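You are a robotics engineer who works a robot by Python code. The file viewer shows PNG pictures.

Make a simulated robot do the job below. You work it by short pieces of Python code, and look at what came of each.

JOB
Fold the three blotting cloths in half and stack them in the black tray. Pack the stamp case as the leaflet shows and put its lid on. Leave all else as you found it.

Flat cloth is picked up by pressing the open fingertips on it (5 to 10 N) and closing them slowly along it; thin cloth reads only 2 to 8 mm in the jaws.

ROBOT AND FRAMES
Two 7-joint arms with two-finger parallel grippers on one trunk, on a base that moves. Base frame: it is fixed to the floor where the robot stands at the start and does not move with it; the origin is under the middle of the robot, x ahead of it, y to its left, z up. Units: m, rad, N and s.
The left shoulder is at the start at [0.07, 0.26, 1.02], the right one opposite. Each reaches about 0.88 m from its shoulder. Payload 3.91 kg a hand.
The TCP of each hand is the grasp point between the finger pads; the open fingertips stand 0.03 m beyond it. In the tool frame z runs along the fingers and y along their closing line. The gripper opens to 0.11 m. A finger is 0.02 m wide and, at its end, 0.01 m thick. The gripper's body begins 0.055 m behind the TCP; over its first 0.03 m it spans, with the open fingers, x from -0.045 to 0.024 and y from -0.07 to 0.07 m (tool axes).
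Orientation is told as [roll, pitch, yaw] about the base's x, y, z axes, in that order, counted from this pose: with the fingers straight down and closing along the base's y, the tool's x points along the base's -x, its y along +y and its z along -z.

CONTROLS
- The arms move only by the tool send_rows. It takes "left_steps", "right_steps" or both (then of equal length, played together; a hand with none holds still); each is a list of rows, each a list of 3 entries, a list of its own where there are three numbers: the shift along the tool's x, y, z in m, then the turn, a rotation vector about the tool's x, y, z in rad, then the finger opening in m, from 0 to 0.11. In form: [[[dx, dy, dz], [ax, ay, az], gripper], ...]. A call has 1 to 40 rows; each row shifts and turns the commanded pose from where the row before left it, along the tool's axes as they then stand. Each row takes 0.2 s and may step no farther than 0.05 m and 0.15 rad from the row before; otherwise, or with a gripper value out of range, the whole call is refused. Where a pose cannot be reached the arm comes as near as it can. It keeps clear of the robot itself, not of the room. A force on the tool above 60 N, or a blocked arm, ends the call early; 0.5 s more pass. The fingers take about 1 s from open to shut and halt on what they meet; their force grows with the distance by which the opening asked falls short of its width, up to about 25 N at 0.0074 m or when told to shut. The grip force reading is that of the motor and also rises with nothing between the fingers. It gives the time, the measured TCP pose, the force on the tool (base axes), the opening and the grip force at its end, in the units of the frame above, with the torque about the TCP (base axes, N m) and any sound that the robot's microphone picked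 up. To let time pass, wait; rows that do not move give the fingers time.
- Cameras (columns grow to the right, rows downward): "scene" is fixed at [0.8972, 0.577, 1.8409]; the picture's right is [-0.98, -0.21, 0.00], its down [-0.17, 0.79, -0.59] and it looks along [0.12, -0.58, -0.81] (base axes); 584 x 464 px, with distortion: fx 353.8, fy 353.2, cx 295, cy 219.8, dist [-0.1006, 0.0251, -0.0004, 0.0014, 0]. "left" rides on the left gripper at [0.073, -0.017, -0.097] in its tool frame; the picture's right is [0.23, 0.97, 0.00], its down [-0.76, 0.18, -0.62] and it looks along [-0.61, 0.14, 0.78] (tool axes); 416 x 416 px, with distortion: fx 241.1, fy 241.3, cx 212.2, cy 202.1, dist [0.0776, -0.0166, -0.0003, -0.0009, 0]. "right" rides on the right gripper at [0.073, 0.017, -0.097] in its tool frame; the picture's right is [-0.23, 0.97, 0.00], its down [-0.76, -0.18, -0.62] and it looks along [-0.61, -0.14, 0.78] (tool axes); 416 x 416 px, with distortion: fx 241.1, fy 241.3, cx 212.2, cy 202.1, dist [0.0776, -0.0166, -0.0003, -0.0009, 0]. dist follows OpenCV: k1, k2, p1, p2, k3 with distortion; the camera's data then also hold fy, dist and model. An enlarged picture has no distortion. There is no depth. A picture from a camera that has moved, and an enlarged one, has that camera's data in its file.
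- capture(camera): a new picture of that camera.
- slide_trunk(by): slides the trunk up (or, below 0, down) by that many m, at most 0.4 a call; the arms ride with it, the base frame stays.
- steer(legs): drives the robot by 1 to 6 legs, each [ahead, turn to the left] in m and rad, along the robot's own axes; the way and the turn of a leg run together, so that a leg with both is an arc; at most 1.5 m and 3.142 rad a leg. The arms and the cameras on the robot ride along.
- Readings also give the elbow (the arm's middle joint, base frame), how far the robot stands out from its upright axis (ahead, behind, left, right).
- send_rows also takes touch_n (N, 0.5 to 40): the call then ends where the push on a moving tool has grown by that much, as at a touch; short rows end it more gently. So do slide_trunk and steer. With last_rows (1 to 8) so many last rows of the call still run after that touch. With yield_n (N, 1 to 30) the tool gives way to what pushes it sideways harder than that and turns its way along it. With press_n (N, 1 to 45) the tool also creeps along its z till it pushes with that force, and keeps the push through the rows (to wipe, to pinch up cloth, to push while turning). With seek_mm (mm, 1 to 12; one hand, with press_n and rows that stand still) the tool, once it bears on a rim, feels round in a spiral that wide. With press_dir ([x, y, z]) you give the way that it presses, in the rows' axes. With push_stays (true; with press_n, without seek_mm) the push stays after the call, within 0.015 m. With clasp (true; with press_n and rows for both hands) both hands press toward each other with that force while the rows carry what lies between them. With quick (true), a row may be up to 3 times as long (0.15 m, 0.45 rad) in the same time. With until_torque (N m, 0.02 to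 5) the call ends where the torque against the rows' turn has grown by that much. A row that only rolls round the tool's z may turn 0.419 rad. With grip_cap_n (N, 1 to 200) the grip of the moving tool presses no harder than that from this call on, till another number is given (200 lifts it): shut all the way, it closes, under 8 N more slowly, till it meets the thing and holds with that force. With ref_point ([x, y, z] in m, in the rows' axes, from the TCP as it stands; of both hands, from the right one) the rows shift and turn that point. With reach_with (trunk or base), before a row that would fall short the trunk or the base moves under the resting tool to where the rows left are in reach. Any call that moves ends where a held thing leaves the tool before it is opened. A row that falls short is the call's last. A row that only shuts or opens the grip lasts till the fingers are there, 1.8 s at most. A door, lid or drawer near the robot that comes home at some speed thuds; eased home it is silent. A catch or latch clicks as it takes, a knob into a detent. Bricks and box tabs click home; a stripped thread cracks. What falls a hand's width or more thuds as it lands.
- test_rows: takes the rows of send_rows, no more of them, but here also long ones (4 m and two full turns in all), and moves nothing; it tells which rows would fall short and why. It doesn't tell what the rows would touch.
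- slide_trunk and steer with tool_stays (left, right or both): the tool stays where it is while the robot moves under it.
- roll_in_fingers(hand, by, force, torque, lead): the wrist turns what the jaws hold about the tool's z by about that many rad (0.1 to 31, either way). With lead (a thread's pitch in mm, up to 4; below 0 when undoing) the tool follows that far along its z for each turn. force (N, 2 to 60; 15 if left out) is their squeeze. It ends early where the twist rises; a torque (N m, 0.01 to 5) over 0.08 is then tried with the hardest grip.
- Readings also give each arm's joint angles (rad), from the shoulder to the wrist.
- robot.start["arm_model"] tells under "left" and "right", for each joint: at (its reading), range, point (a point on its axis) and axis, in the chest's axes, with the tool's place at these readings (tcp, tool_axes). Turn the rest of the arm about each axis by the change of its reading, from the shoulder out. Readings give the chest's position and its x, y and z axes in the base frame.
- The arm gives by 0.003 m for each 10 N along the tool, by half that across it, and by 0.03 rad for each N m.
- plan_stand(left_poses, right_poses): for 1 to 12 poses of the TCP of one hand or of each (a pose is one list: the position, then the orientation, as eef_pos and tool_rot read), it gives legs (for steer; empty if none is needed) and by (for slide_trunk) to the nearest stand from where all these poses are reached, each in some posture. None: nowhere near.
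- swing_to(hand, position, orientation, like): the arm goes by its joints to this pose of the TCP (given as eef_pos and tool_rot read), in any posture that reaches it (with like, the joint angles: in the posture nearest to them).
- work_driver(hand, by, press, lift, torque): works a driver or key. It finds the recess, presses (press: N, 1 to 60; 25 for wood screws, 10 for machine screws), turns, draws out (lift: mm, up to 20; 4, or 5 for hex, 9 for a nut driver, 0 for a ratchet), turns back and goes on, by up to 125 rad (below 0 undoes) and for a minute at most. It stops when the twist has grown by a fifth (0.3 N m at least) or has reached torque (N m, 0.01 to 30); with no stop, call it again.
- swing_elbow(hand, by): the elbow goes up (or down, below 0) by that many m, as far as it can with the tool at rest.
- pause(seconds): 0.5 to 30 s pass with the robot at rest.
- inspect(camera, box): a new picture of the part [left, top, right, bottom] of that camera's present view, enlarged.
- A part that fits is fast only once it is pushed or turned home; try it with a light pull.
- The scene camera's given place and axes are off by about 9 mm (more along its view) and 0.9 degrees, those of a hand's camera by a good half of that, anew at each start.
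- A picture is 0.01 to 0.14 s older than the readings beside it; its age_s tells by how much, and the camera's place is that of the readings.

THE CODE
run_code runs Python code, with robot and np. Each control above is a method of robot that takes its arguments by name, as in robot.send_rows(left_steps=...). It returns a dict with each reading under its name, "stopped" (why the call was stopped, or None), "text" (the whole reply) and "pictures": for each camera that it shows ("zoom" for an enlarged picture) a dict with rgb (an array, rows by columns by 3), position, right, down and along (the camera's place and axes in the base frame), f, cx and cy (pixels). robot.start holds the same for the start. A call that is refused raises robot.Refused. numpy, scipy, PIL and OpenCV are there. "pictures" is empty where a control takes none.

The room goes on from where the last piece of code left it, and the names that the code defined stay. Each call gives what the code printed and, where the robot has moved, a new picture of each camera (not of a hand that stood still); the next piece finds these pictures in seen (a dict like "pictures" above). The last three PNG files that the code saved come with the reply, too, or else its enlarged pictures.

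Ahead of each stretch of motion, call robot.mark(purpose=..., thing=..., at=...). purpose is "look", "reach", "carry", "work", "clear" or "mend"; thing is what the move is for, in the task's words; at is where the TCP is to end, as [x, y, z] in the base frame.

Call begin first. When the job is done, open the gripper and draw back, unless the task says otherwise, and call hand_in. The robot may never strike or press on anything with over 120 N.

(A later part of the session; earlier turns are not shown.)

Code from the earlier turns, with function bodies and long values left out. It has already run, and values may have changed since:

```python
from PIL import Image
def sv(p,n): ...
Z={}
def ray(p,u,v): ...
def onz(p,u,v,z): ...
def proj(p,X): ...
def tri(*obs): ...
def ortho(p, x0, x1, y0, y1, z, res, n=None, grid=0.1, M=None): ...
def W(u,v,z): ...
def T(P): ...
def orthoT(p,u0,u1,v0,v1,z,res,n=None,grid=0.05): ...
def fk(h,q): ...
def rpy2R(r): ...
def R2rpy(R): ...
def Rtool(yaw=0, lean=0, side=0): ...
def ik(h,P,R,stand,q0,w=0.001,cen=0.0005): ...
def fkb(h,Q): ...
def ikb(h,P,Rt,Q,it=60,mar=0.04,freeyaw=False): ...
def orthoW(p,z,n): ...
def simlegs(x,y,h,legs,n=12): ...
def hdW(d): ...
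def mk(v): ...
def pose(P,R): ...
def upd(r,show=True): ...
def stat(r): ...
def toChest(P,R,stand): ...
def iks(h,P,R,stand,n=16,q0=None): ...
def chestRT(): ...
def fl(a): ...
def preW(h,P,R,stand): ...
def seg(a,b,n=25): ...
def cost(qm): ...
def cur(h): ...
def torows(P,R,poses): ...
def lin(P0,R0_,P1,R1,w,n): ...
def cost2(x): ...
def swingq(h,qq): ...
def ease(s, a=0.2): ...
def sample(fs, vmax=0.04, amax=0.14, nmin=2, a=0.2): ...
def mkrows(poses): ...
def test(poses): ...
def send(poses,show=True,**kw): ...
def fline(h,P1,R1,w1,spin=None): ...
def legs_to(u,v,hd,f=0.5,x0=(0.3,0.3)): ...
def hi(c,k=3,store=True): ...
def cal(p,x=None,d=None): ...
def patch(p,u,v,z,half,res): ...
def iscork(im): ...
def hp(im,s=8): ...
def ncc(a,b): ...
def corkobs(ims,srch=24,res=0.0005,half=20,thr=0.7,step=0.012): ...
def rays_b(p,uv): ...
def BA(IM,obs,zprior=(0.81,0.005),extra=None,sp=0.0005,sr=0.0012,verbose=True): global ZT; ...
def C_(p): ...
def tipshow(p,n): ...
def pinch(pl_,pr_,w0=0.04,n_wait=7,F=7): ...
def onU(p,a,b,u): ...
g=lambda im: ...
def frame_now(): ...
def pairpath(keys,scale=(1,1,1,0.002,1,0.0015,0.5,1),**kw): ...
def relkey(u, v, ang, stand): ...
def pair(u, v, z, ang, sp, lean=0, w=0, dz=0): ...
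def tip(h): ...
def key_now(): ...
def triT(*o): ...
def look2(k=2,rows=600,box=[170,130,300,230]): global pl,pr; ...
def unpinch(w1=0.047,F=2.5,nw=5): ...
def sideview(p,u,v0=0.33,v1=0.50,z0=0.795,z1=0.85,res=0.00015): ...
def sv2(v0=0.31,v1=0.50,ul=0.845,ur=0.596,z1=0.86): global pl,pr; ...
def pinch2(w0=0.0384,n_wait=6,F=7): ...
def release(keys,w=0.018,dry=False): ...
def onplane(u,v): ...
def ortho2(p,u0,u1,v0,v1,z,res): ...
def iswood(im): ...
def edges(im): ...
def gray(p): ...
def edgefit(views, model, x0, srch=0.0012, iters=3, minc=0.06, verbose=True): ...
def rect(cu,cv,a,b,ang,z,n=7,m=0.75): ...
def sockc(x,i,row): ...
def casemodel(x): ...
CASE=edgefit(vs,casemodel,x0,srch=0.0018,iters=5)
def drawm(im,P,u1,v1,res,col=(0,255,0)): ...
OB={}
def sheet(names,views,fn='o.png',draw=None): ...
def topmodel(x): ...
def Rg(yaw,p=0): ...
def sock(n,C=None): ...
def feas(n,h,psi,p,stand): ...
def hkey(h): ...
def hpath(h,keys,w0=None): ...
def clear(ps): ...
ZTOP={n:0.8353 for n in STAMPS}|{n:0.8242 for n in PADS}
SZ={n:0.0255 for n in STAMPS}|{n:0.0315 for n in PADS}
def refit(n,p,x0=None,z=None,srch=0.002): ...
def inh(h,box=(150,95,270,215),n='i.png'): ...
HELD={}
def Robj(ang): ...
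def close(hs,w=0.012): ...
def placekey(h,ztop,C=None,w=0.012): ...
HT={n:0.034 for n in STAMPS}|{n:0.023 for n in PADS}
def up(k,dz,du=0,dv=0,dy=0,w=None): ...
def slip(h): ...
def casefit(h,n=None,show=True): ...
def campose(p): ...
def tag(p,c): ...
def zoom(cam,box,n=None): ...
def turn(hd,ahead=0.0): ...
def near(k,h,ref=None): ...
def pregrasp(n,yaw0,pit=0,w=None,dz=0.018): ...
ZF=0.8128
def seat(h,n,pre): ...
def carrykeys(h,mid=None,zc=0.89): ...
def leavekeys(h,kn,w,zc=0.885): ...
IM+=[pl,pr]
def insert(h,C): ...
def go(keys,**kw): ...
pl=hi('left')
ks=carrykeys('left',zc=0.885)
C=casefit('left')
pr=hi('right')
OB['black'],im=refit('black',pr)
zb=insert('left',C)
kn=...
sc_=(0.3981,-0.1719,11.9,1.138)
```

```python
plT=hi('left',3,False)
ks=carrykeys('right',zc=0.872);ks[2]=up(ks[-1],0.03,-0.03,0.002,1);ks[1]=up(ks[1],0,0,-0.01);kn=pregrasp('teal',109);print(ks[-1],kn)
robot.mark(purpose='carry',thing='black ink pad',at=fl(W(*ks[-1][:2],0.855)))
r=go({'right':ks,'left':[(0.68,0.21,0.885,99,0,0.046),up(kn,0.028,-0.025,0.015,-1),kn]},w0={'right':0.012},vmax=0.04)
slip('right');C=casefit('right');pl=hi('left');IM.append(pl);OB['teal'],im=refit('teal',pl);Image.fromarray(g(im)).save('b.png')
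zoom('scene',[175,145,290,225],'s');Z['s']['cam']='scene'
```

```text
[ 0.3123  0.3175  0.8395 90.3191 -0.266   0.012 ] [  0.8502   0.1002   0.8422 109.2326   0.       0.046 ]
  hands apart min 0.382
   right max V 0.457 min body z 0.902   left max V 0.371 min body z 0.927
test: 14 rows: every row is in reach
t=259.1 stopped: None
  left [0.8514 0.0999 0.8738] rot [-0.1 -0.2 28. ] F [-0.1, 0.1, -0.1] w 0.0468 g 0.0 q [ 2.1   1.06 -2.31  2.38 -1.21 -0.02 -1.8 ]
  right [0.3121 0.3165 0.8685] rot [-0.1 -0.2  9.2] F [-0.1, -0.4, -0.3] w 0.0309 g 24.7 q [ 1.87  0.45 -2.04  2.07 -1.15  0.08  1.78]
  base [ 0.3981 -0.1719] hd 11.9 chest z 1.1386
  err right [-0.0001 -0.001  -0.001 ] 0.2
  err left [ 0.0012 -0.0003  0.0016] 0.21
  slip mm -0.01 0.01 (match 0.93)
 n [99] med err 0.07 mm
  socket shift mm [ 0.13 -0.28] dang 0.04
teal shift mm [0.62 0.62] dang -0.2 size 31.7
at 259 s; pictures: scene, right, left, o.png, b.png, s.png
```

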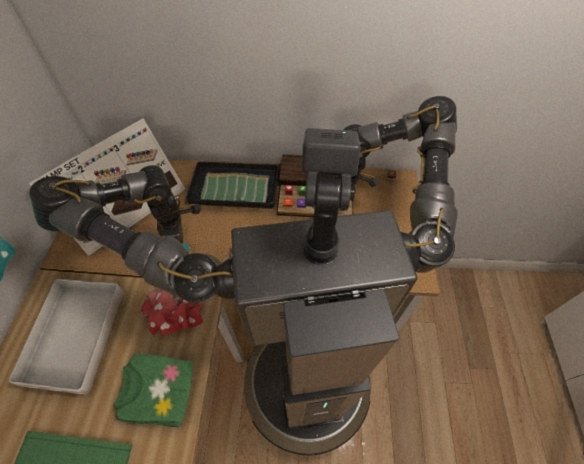

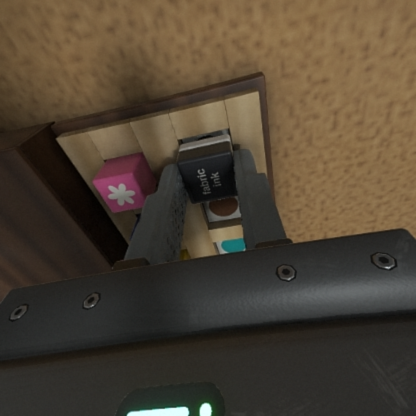

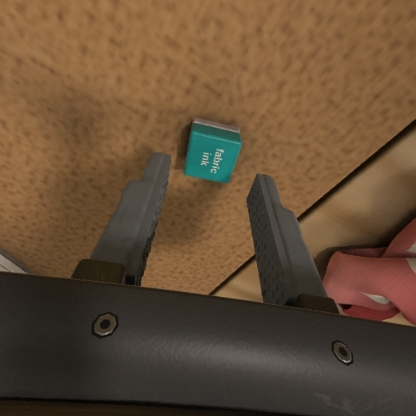

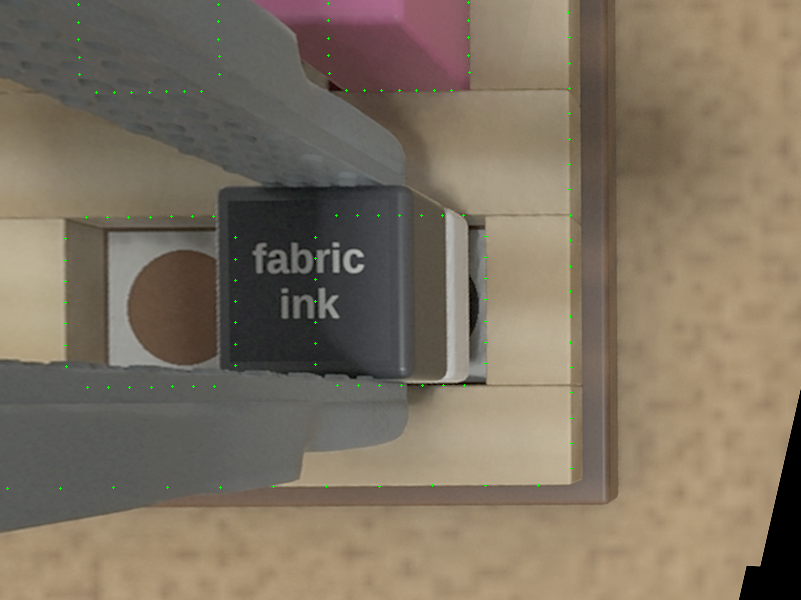

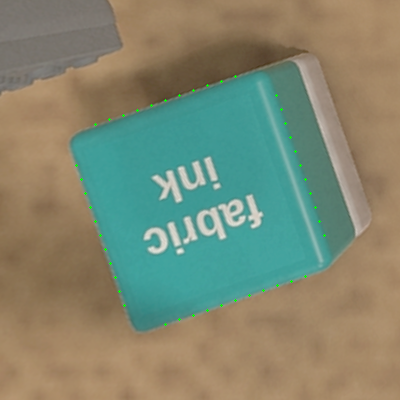

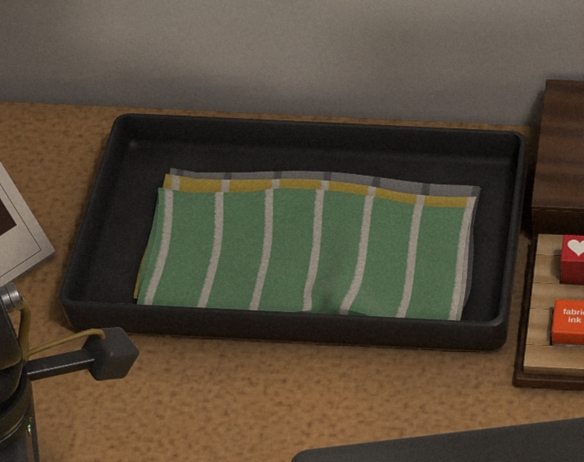

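```python
zb=insert('right',C)
if zb<0.816:
    robot.mark(purpose='reach',thing='teal ink pad',at=fl(W(*OB['teal'][:2],0.843)))
    k=hkey('right');kn=pregrasp('teal',109)
    r=go({'right':[up(k,0.0001,w=0.04),up(k,0.025,w=0.04),up(k,0.055,-0.02,0.004,3,w=0.044)],'left':[up(kn,-0.01),up(kn,0.8128-kn[2])]},w0={'right':0.04},pre=3,vmax=0.018,a=0.3)
    r=close(['left']);Image.fromarray(g(seat('left','teal',pl))).save('o.png')
```

```text
to go [ 0.08  0.72 -1.85 -0.06 -0.1 ]
   right max V 0.388 min body z 0.910
test: 4 rows: every row is in reach
t=260.3 stopped: None
  left [0.8512 0.1001 0.8741] rot [-0.1 -0.2 28. ] F [0.1, 0.2, -0.1] w 0.0468 g 0.1 q [ 2.1   1.06 -2.31  2.38 -1.21 -0.02 -1.79]
  right [0.3126 0.3179 0.8556] rot [-0.1 -0.1  9.1] F [-0.3, 0.1, 0.6] w 0.0309 g 24.7 q [ 1.84  0.44 -2.05  2.05 -1.14  0.05  1.76]
  base [ 0.3982 -0.1719] hd 11.9 chest z 1.1385
  err right [0.0002 0.0001 0.    ] 0.19
  bottom z 0.8131 off mm [0.23 0.65]
  hands apart min 0.580
   right max V 0.393 min body z 0.910   left max V 0.179 min body z 0.898
test: 8 rows: every row is in reach
t=262.6 stopped: None
  left [0.8506 0.1003 0.8427] rot [-0.1 -0.2 28. ] F [-0.1, 0.2, 0.3] w 0.0468 g 0.0 q [ 1.96  1.07 -2.26  2.35 -1.2  -0.1  -1.82]
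  right [0.2923 0.322  0.9105] rot [ 0.1 -0.2 12.2] F [0.3, 0.1, -0.1] w 0.0439 g 0.0 q [ 1.96  0.52 -2.01  2.1  -1.2   0.17  1.69]
  base [ 0.3981 -0.1719] hd 11.9 chest z 1.1379
  err right [-0.0003  0.0001 -0.0001] 0.16
  err left [-0.0002 -0.0005 -0.0001] 0.28
t=263.3 stopped: None
  left [0.8507 0.1006 0.8425] rot [-0.1 -0.2 28. ] F [0.1, 0.2, 0.1] w 0.0311 g 24.8 q [ 1.96  1.07 -2.26  2.35 -1.2  -0.1  -1.82]
  right [0.2925 0.322  0.9105] rot [ 0.1 -0.2 12.1] F [0.2, 0.1, 0.0] w 0.0439 g 0.1 q [ 1.96  0.52 -2.01  2.09 -1.2   0.17  1.69]
  base [ 0.3981 -0.1719] hd 11.9 chest z 1.1379
  err left [ 0.0001  0.0003 -0.0002] 0.0
  moved mm 0.50 0.09 match 0.97 in tool [-0.71 -0.61 18.21] width 0.0311 yaw off 0.17
at 263 s; pictures: scene, right, left, o.png
```

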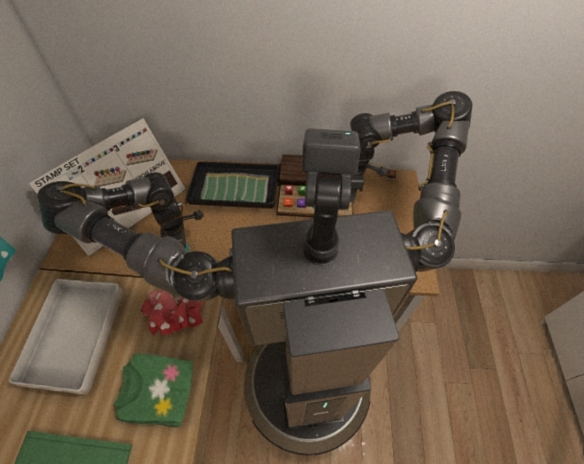

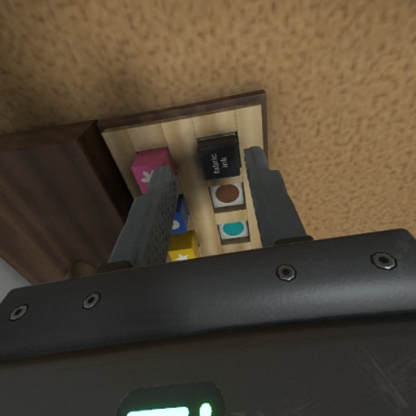

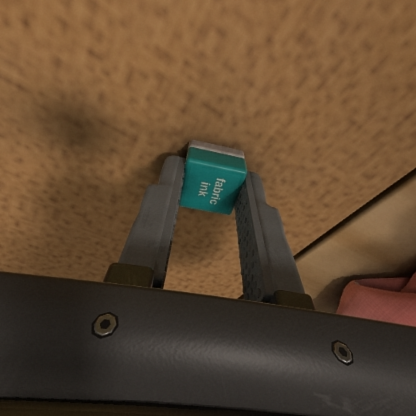

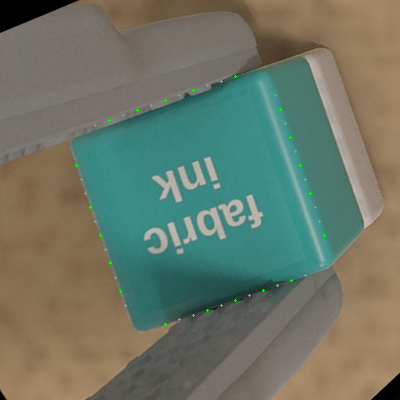

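```python
ks=carrykeys('left',mid=270,zc=0.875);kp=ks[-1];ks[1]=np.array([0.76,0.14,0.872,150,0,0.012]);ks[2]=up(kp,0.03,0.03,-0.015,-10)
kn=pregrasp('brown',174.5,pit=25);print(kp,kn)
robot.mark(purpose='carry',thing='teal ink pad',at=fl(W(*kp[:2],0.855)))
r=go({'left':ks,'right':[(0.20,0.385,0.885,130,14,0.046),up(kn,0.028,0.012,-0.03,-4),up(kn,0,0,-0.003)]},w0={'left':0.012},vmax=0.04)
slip('left');C=casefit('left');pr=hi('right');IM.append(pr);OB['brown'],im=refit('brown',pr);Image.fromarray(g(im)).save('b.png')
```

```text
[  0.4134   0.3171   0.8382 270.3191  -0.0848   0.012 ] [  0.1123   0.4998   0.8422 174.4907  25.       0.046 ]
  hands apart min 0.339
   left max V 0.387 min body z 0.899   right max V 0.543 min body z 0.900
test: 38 rows: every row is in reach
t=271.3 stopped: None
  left [0.4133 0.3165 0.869 ] rot [   0.1    0.1 -171. ] F [-0.1, 0.1, -0.3] w 0.0309 g 25.0 q [ 1.79 -0.26 -1.92  1.38 -1.21  0.28  1.45]
  right [0.1144 0.4842 0.8694] rot [-0.1 24.7 93.3] F [0.2, 0.0, 0.0] w 0.0468 g 0.0 q [ 1.88  0.89 -2.16  1.81 -1.03 -0.29 -0.39]
  base [ 0.3982 -0.1719] hd 11.9 chest z 1.1378
  err left [-0.0001 -0.0007  0.0008] 0.25
  err right [0.0008 0.0001 0.    ] 0.33
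  slip mm 0.03 0.00 (match 0.72)
 n [144] med err 0.12 mm
  socket shift mm [ 0.07 -0.16] dang 0.01
brown shift mm [0.33 0.2 ] dang 0.5 size 31.3
at 271 s; pictures: scene, right, left, o.png, b.png
```

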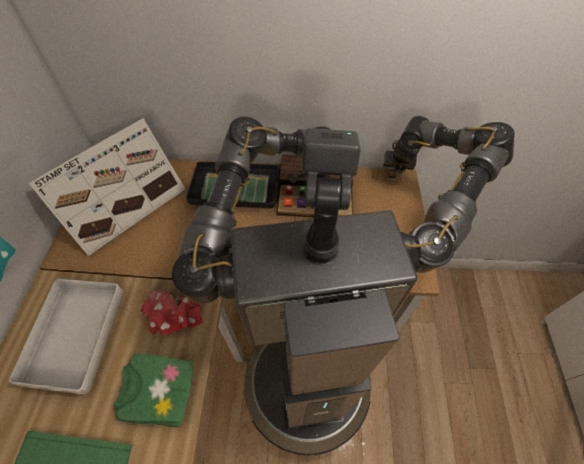

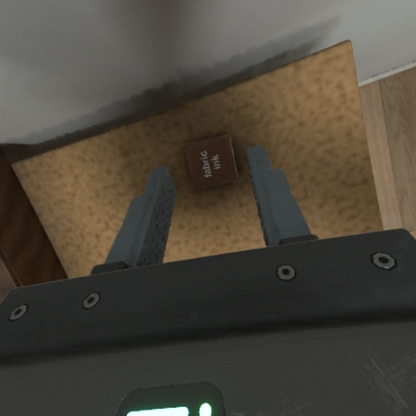

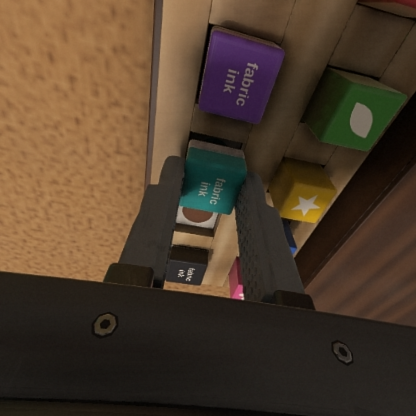

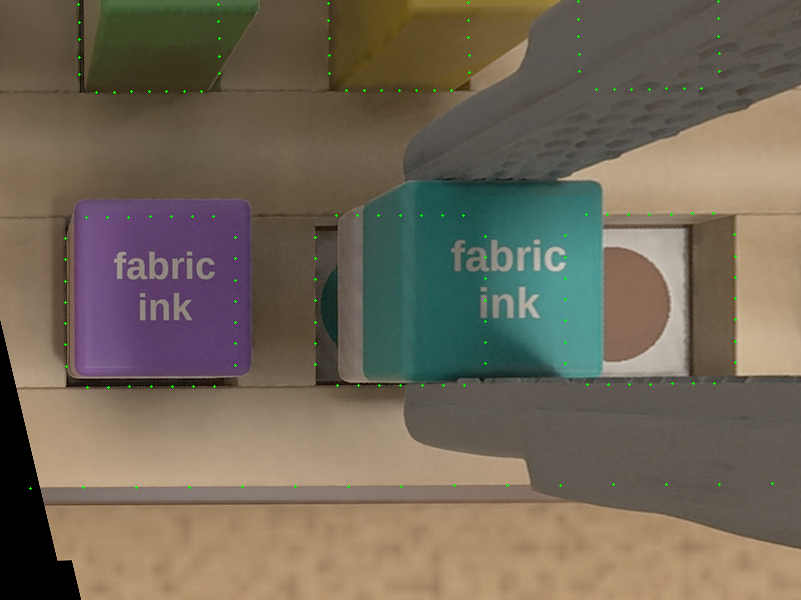

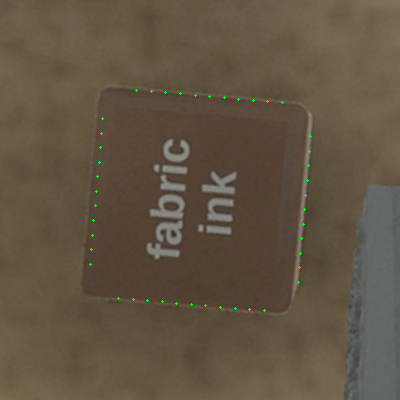

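```python
def insert(h,C):
    n=HELD[h]['n'];k1=near(placekey(h,CASE[3]+0.0022+HT[n],C),h);k2=near(placekey(h,ZF+HT[n]+0.0003,C),h)
    d=(k1-hkey(h))[:5]*[1e3,1e3,1e3,1,1];print('to go',np.round(d,2))
    if np.abs(d[:2]).max()>0.8:
        r=go({h:[k1]},w0={h:0.012},vmax=0.004,a=0,show=False)
        print('then',np.round((k1-hkey(h))[:5]*[1e3,1e3,1e3,1,1],2));ks=[up(k1,-0.0015),k2]
    else:
        ks=[up(k,0,0.0001,0.0003) for k in(k1,k2)]
    r=go({h:ks},w0={h:0.012},vmax=0.004,a=0,touch_n=6)
    P,R=cur(h);top=T(P+R@HELD[h]['p']);print('  bottom z %.4f'%(top[2]-HT[n]),'off mm',np.round((top[:2]-sock(n,C))*1e3,2));return top[2]-HT[n]
zb=insert('left',C)
if zb<0.816:
    robot.mark(purpose='reach',thing='brown ink pad',at=fl(W(0.114,0.488,0.843)))
    k=hkey('left');kn=pregrasp('brown',174.5,pit=25)
    r=go({'left':[up(k,0.0001,w=0.04),up(k,0.025,w=0.04),up(k,0.06,0.02,-0.012,w=0.044)],'right':[up(kn,-0.01),up(kn,0.8155-kn[2],0,0.001)]},w0={'left':0.04},pre=3,vmax=0.018,a=0.3)
    r=close(['right']);Image.fromarray(g(seat('right','brown',pr))).save('o.png')
```

```text
to go [ 0.16  0.57 -3.55  0.09 -0.13]
   left max V 0.388 min body z 0.909
test: 4 rows: every row is in reach
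t=272.5 stopped: None
  left [0.4135 0.3175 0.8546] rot [   0.    -0.3 -171.1] F [0.3, -0.1, 1.6] w 0.0309 g 24.8 q [ 1.76 -0.26 -1.94  1.37 -1.19  0.26  1.44]
  right [0.114  0.4843 0.8694] rot [-0.1 24.8 93.3] F [0.1, 0.0, 0.1] w 0.0468 g 0.0 q [ 1.88  0.89 -2.16  1.81 -1.03 -0.29 -0.39]
  base [ 0.3982 -0.1719] hd 11.9 chest z 1.1379
  err left [-0.0001  0.0002  0.0003] 0.26
  bottom z 0.8134 off mm [-0.02  0.52]
  hands apart min 0.343
   left max V 0.388 min body z 0.909   right max V 0.547 min body z 0.874
test: 9 rows: every row is in reach
t=275.0 stopped: None
  left [0.4335 0.3058 0.9147] rot [  -0.3   -0.4 -171.1] F [0.0, 0.1, -0.1] w 0.0428 g 0.1 q [ 1.86 -0.18 -1.84  1.5  -1.26  0.31  1.48]
  right [0.1138 0.4883 0.8423] rot [-0.3 25.2 93.7] F [-0.1, -0.2, 0.1] w 0.0468 g 0.0 q [ 1.82  0.89 -2.16  1.78 -0.96 -0.33 -0.43]
  base [ 0.3982 -0.1719] hd 11.9 chest z 1.1378
  err left [0.     0.0003 0.0001] 0.31
  err right [ 0.0001 -0.     -0.0004] 0.34
t=275.7 stopped: None
  left [0.4333 0.3058 0.9145] rot [  -0.4   -0.3 -171.1] F [-0.1, 0.3, -0.4] w 0.0428 g 0.0 q [ 1.86 -0.18 -1.84  1.5  -1.26  0.31  1.48]
  right [0.1137 0.4886 0.843 ] rot [ 0.3 25.3 94. ] F [-0.3, 0.1, 0.5] w 0.0311 g 25.2 q [ 1.82  0.88 -2.17  1.78 -0.97 -0.34 -0.43]
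  base [ 0.3981 -0.1719] hd 11.9 chest z 1.1378
  err right [-0.0001  0.0003  0.0007] 0.54
  moved mm -1.19 0.36 match 0.99 in tool [ 2.    1.22 22.16] width 0.0311 yaw off 0.10
at 276 s; pictures: scene, right, left, o.png
```

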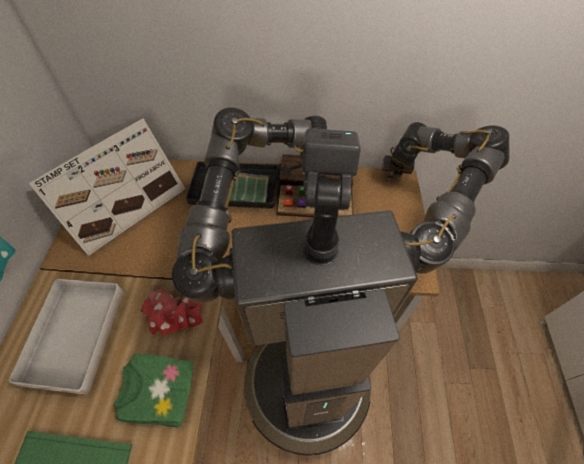

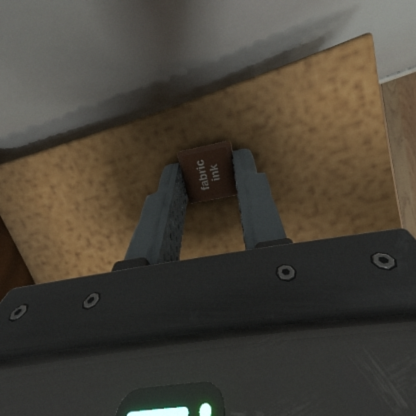

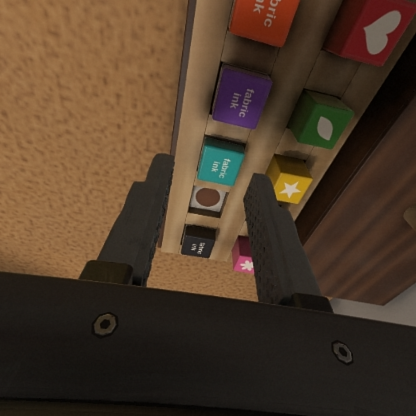

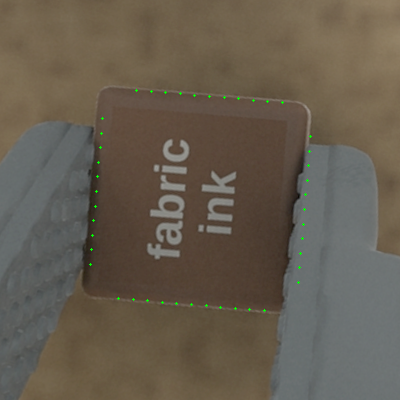

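```python
HELD['right']['p'][1]=0.0006
k=hkey('right');k[5]=0.012;kp=near(placekey('right',CASE[3]+0.005+HT['brown']),'right',90);print(kp)
robot.mark(purpose='carry',thing='brown ink pad',at=fl(W(*kp[:2],0.855)))
r=go({'right':[up(k,0.03,0,-0.006),(0.16,0.41,0.872,155,25,0.012),(0.27,0.325,0.877,110,25,0.012),up(kp,0.028,-0.025,-0.003,3),up(kp,0.012),kp],
      'left':[(0.60,0.26,0.905,280,0,0.05),(0.70,0.22,0.905,290,0,0.06)]},w0={'right':0.012},vmax=0.035)
slip('right');C=casefit('right');pl=hi('left');IM.append(pl)
```

```text
[ 0.3612  0.3174  0.8421 90.3191 25.1644  0.012 ]
  hands apart min 0.333
   right max V 0.547 min body z 0.878   left max V 0.376 min body z 0.969
test: 19 rows: every row is in reach
t=280.0 stopped: None
  left [0.7002 0.2192 0.9343] rot [   0.3   -0.2 -151. ] F [-0.1, 0.0, -0.2] w 0.0588 g 0.0 q [ 2.    0.55 -1.96  2.17 -1.23  0.2   1.72]
  right [0.3741 0.3167 0.8695] rot [ 0.1 24.8  9. ] F [0.0, -0.4, 0.1] w 0.0309 g 24.7 q [ 1.92 -0.08 -2.22  1.71 -1.28  0.4   1.83]
  base [ 0.3981 -0.1719] hd 11.9 chest z 1.1393
  err right [ 0.0002 -0.0006  0.0003] 0.39
  err left [ 0.0002 -0.0008 -0.0007] 0.43
  slip mm 0.03 0.05 (match 0.98)
 n [123] med err 0.13 mm
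  socket shift mm [ 0.68 -0.13] dang 0.07
at 280 s; pictures: scene, right, left, o.png
```

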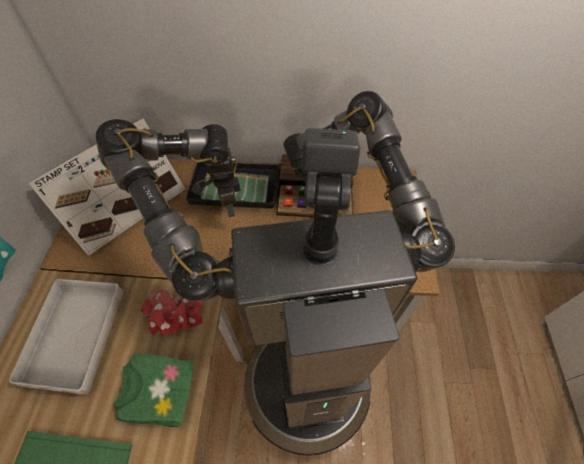

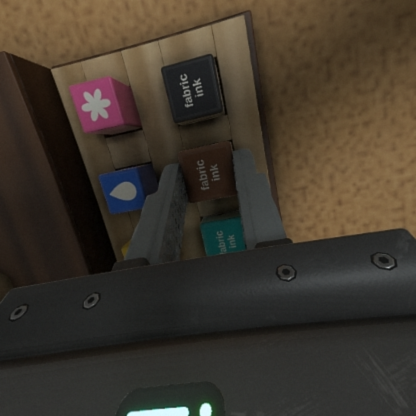

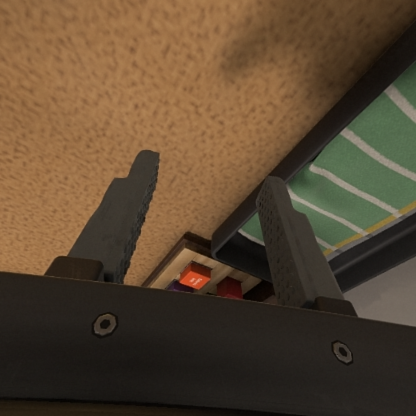

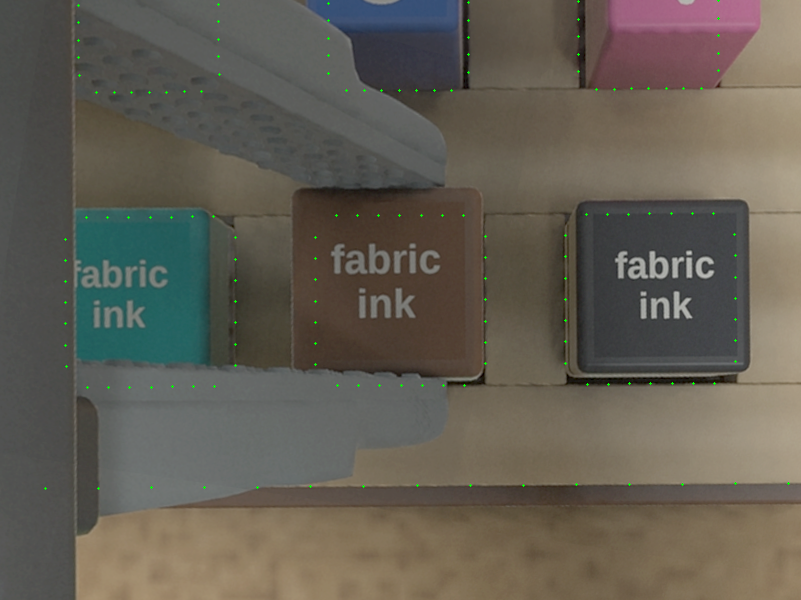

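```python
zb=insert('right',C)
def lidmodel(x): return rect(x[0],x[1],x[4],x[5],x[2],x[3],n=31,m=0.95)
vs=[p for p in IM if p['cam']!='scene' and p['t']>100]+[IM[0],IM[10]]
LID=edgefit(vs,lidmodel,[0.414,0.4825,0.0056,0.846,0.277,0.137],srch=0.002,iters=5);print(np.round(LID,5))
# knob head centre
kn_=[(IM[0],288,112)]
ims=[];vv=[p for p in IM if abs(p['t']-187.2)<0.1]+[IM[0],IM[25],IM[26]]
for z in(0.872,0.876):
    ims.append(np.hstack([ortho2(p,0.384,0.444,0.453,0.513,z,0.0002)[:300,:300] for p in vv]))
Image.fromarray(g(np.vstack(ims))).save('o.png')
def platemodel(x): return rect(x[0],x[1],x[4],x[5],x[2],x[3],n=31,m=0.95)
ims=[np.hstack([sideview(p,0.5515,0.26,0.44,0.795,0.855,0.0002)]) for p in (IM[25],IM[23])]
Image.fromarray(np.vstack(ims)).save('b.png')
```

```text
to go [ 0.29  0.5  -3.32  0.14  0.41]
   right max V 0.388 min body z 0.886
test: 4 rows: every row is in reach
t=281.2 stopped: None
  left [0.7001 0.2192 0.9344] rot [   0.3   -0.2 -151. ] F [-0.2, 0.0, -0.2] w 0.0588 g 0.1 q [ 2.    0.55 -1.96  2.17 -1.23  0.2   1.72]
  right [0.3744 0.3177 0.8554] rot [ 0.2 25.3  9. ] F [-0.2, -0.4, 0.5] w 0.0309 g 25.2 q [ 1.89 -0.09 -2.24  1.68 -1.28  0.39  1.83]
  base [ 0.3982 -0.1719] hd 11.9 chest z 1.1392
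  err right [-0.0003  0.0002  0.0001] 0.31
  bottom z 0.8132 off mm [-0.21  0.35]
 n [24, 24, 28, 14, 12, 2, 59, 43, 10, 26, 14, 33, 25, 6, 20, 4, 18, 4, 24, 12, 8, 7, 11, 15, 9, 16, 5, 71, 24] med err 0.18 mm
[0.4139 0.4847 0.0051 0.844  0.2782 0.1383]
at 281 s; pictures: scene, right, o.png, b.png
```

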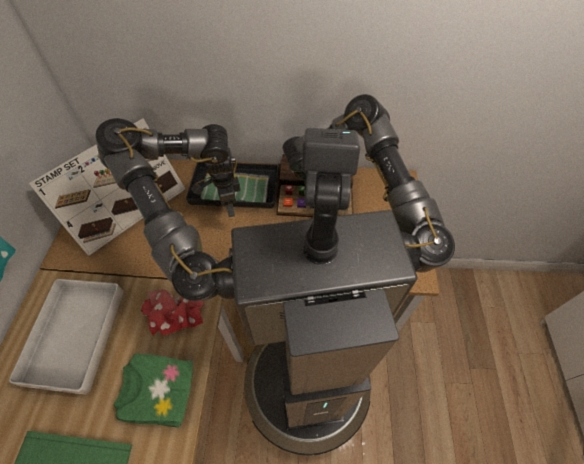

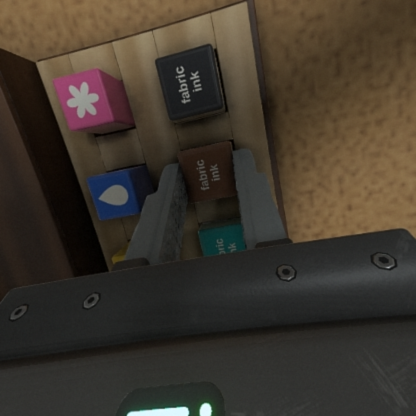

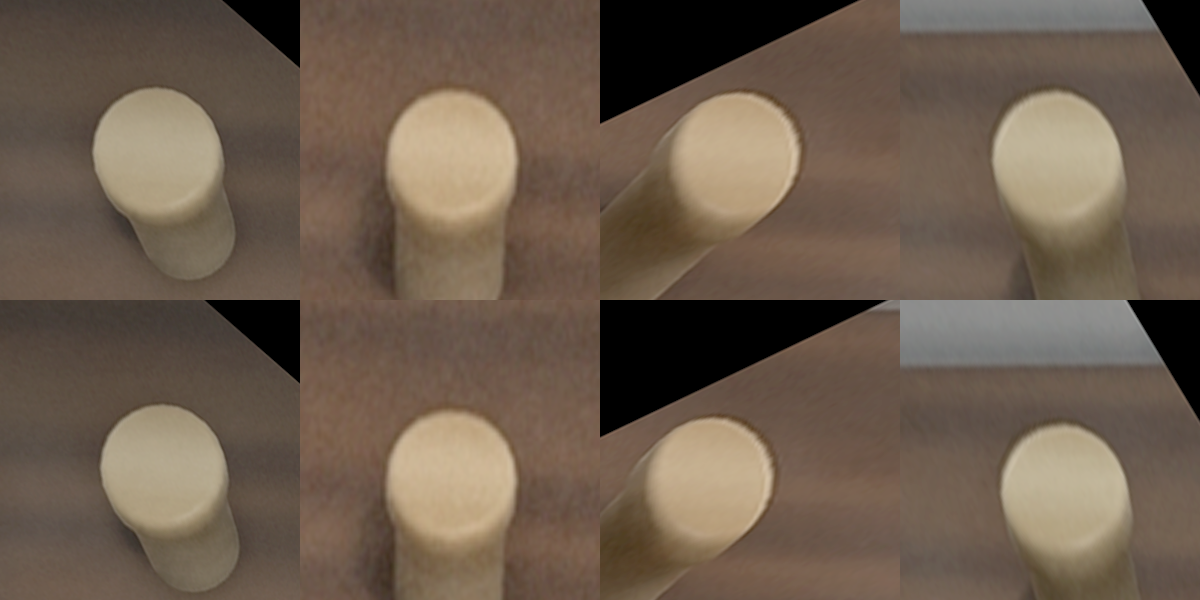

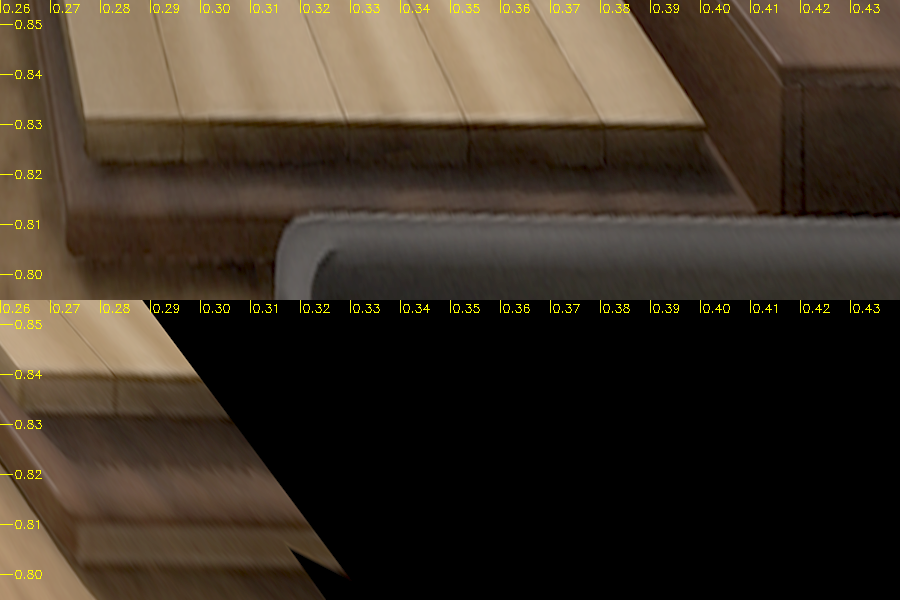

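```python
robot.mark(purpose='reach',thing='stamp case lid',at=fl(W(0.4137,0.4845,0.879)))
k=hkey('right');k[5]=0.04
r=go({'right':[up(k,0.03,0.006),(0.385,0.37,0.895,90,10,0.044),(0.409,0.465,0.90,90,1,0.044),(0.4138,0.4845,0.888,90.3,0,0.044)]},w0={'right':0.04},pre=3,vmax=0.03)
pr=hi('right');IM.append(pr);pl=hi('left',3,False);sv(pr,'r.png')
zoom('scene',[270,145,365,222],'s')
```

```text
right max V 0.555 min body z 0.886
test: 15 rows: every row is in reach
t=284.9 stopped: None
  left [0.7    0.219  0.9343] rot [   0.3   -0.2 -151. ] F [0.0, -0.1, -0.1] w 0.0588 g 0.1 q [ 2.    0.55 -1.96  2.17 -1.24  0.21  1.72]
  right [0.4148 0.4841 0.9185] rot [-0.3  0.   9.4] F [0.2, -0.2, -0.1] w 0.0439 g 0.0 q [ 1.9   0.04 -2.24  1.1  -1.11  0.58  1.3 ]
  base [ 0.3981 -0.1719] hd 11.9 chest z 1.1383
  err right [ 0.001  -0.0004  0.0005] 0.45
at 285 s; pictures: scene, right, r.png, s.png
```

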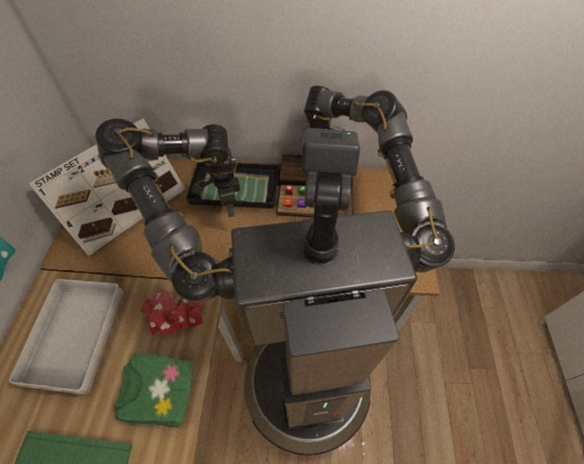

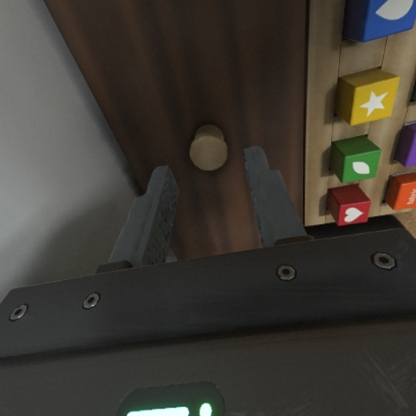

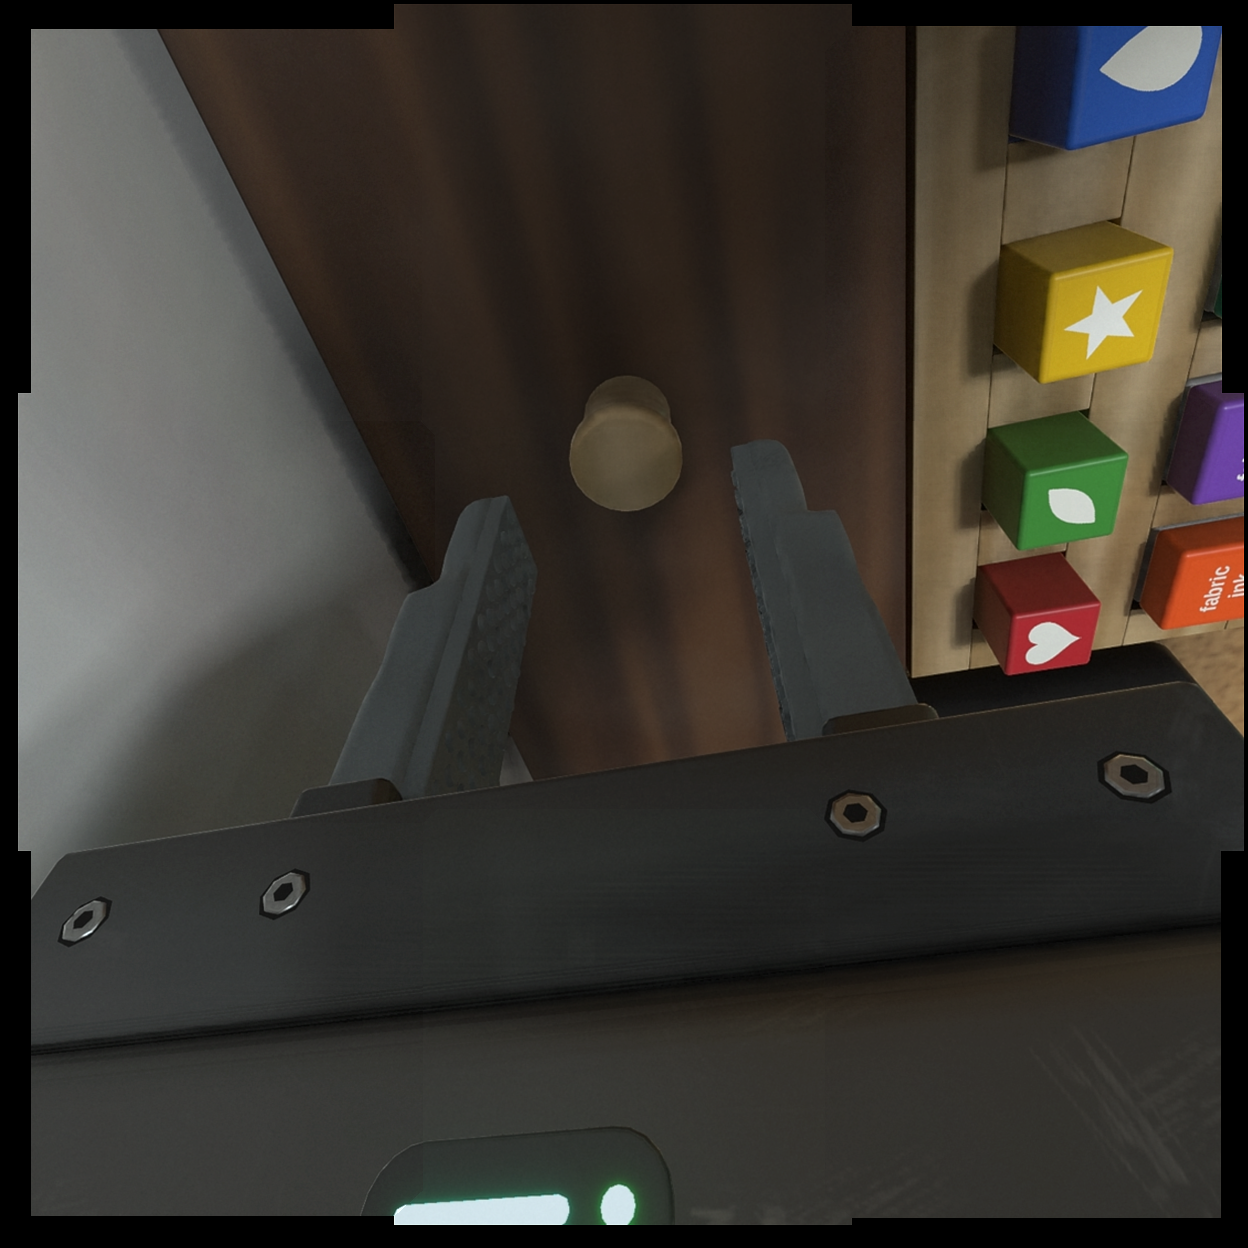

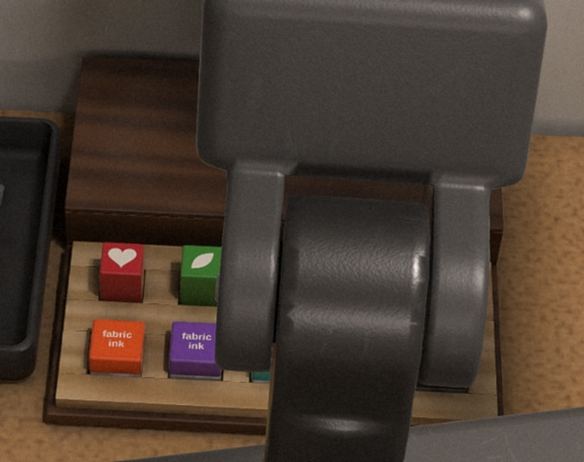

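```python
TP={'red':187,'pink':197,'blue':208,'yellow':222,'green':241,'purple':245,'orange':254,'black':262,'teal':275}
for n,t0 in TP.items():
    vs=[p for p in IM if p['cam']!='scene' and p['t']>t0];s=sock(n)
    x=edgefit(vs,lambda x:topmodel([*x[:4],SZ[n]]),[*s,ZTOP[n]+0.012,0.0056],srch=0.002,iters=4,minc=0.04,verbose=False);print(n,'off mm',np.round((x[:2]-s)*1e3,1),'rise %.1f'%((x[2]-ZTOP[n])*1e3),'ang %.1f'%np.degrees(x[3]),end=' | ')
print()
x=edgefit([pr],lambda x:casemodel(np.r_[x[:3],CASE[3:]]),CASE[:3],srch=0.0015,iters=4);print('case',np.round((x-CASE[:3])*1e3,2))
def lidfit(p,L,z):
    x=edgefit([p],lambda x:lidmodel([L[0],x[0],x[1],z,L[4],x[2]]),[L[1],L[2],L[5]],srch=0.0015,iters=4);return x
print('lid',lidfit(pr,LID,LID[3]),LID)
def circ(x,n=40):
    a=np.arange(n)*2*np.pi/n;N=np.stack([np.cos(a),np.sin(a),0*a],1);return np.array([x[0],x[1],x[2]])+x[3]*N,N
im=drawm(ortho2(pr,0.384,0.444,0.4547,0.5147,0.868,0.0001),circ([0.4139,0.4847,0.868,0.0128])[0],0.444,0.5147,0.0001)
im2=drawm(ortho2(pr,0.384,0.444,0.4547,0.5147,0.844,0.0001),circ([0.4139,0.4847,0.844,0.0105])[0],0.444,0.5147,0.0001)
Image.fromarray(g(np.hstack([im,im2]))).save('o.png')
```

```text
red off mm [ 0.4 -0.3] rise 12.4 ang -0.1 | pink off mm [-0.6 -0.5] rise 11.6 ang 0.4 | blue off mm [ 0.4 -0.3] rise 12.8 ang 0.1 | yellow off mm [-0.2 -0.1] rise 12.3 ang 0.6 | green off mm [0.1 0.5] rise 12.6 ang 0.2 | purple off mm [1.  0.9] rise 12.2 ang -0.0 | orange off mm [-0.8 -0.5] rise 12.2 ang 0.5 | black off mm [1.4 0.2] rise 12.8 ang 0.4 | teal off mm [3.  1.8] rise 2.9 ang 0.2 | 
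 n [108] med err 0.13 mm
case [ 0.19 -0.18 -0.48]
 n [38] med err 0.02 mm
lid [0.4846 0.006  0.1386] [0.4139 0.4847 0.0051 0.844  0.2782 0.1383]
at 285 s; pictures: o.png
```

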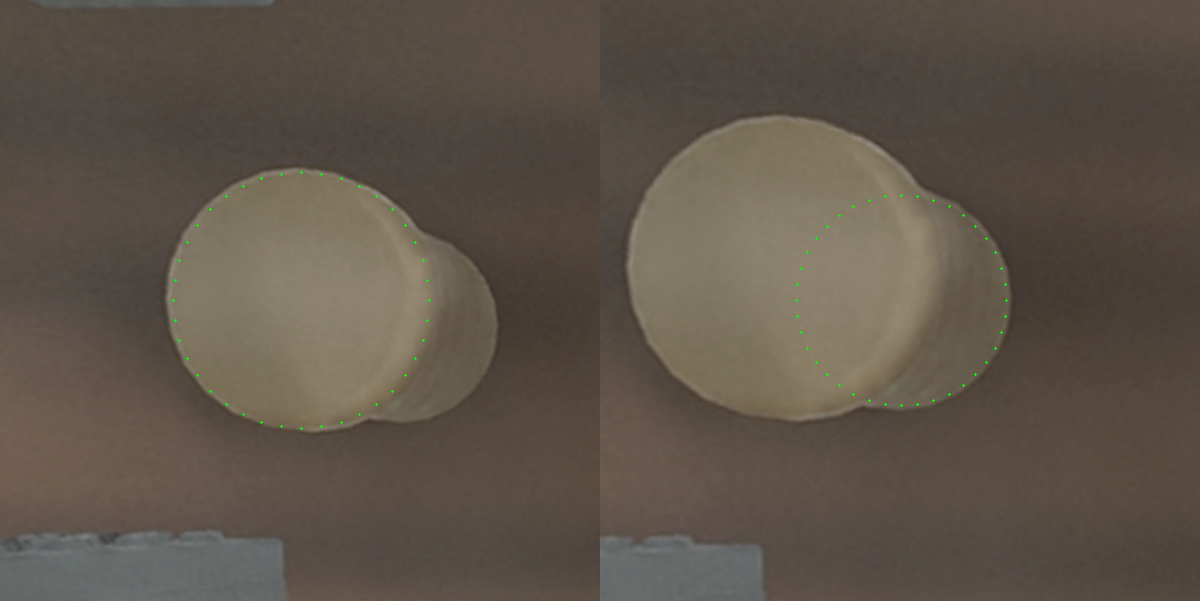

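```python
r=go({'right':[(0.4139,0.4845,0.87,90.3,0,0.044),(0.4139,0.4845,0.8495,90.3,0,0.044)]},vmax=0.014,a=0.3)
p0=hi('right',3,False)
r=close(['right']);p1=hi('right',3,False)
a0=lidfit(p0,LID,LID[3]);a1=lidfit(p1,LID,LID[3]);print(a0,a1)
def knobshift(p,z=0.868,c=(0.4139,0.4847)):
    x=edgefit([p],lambda x:circ([x[0],x[1],z,0.0132],60),c,srch=0.0012,iters=4,minc=0.1);return x
print(knobshift(pr),knobshift(p0),knobshift(p1))
Image.fromarray(g(np.hstack([drawm(ortho2(p,0.384,0.444,0.4547,0.5147,0.868,0.0001),circ([0.4139,0.4847,0.868,0.0132])[0],0.444,0.5147,0.0001) for p in(p0,p1)]))).save('o.png')
```

```text
right max V 0.555 min body z 0.935
test: 4 rows: every row is in reach
t=286.1 stopped: None
  left [0.6999 0.2193 0.9344] rot [   0.3   -0.2 -151. ] F [-0.1, 0.0, -0.1] w 0.0588 g 0.0 q [ 2.    0.55 -1.96  2.17 -1.24  0.21  1.72]
  right [0.4133 0.4844 0.8795] rot [-0.3  0.   8.9] F [-0.3, -0.4, 0.4] w 0.0439 g 0.1 q [ 1.83  0.04 -2.24  1.1  -1.08  0.52  1.31]
  base [ 0.3982 -0.1719] hd 11.9 chest z 1.1383
  err right [-0.0006 -0.0001 -0.    ] 0.33
t=286.9 stopped: None
  left [0.6999 0.2192 0.9343] rot [   0.3   -0.2 -151. ] F [0.0, 0.1, -0.1] w 0.0588 g 0.1 q [ 2.    0.55 -1.96  2.17 -1.24  0.21  1.72]
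  right [0.4138 0.4844 0.8796] rot [-0.3  0.   8.9] F [-0.3, -0.3, 0.5] w 0.025 g 24.3 q [ 1.83  0.04 -2.24  1.1  -1.08  0.52  1.31]
  base [ 0.3981 -0.1719] hd 11.9 chest z 1.1382
  err right [0.0003 0.0001 0.0001] 0.05
 n [32] med err 0.03 mm
 n [35] med err 0.03 mm
[0.4843 0.0055 0.139 ] [0.484  0.0059 0.1385]
 n [46] med err 0.08 mm
 n [44] med err 0.07 mm
 n [39] med err 0.11 mm
[0.4141 0.4848] [0.4146 0.4848] [0.4144 0.4842]
at 287 s; pictures: scene, right, o.png
```

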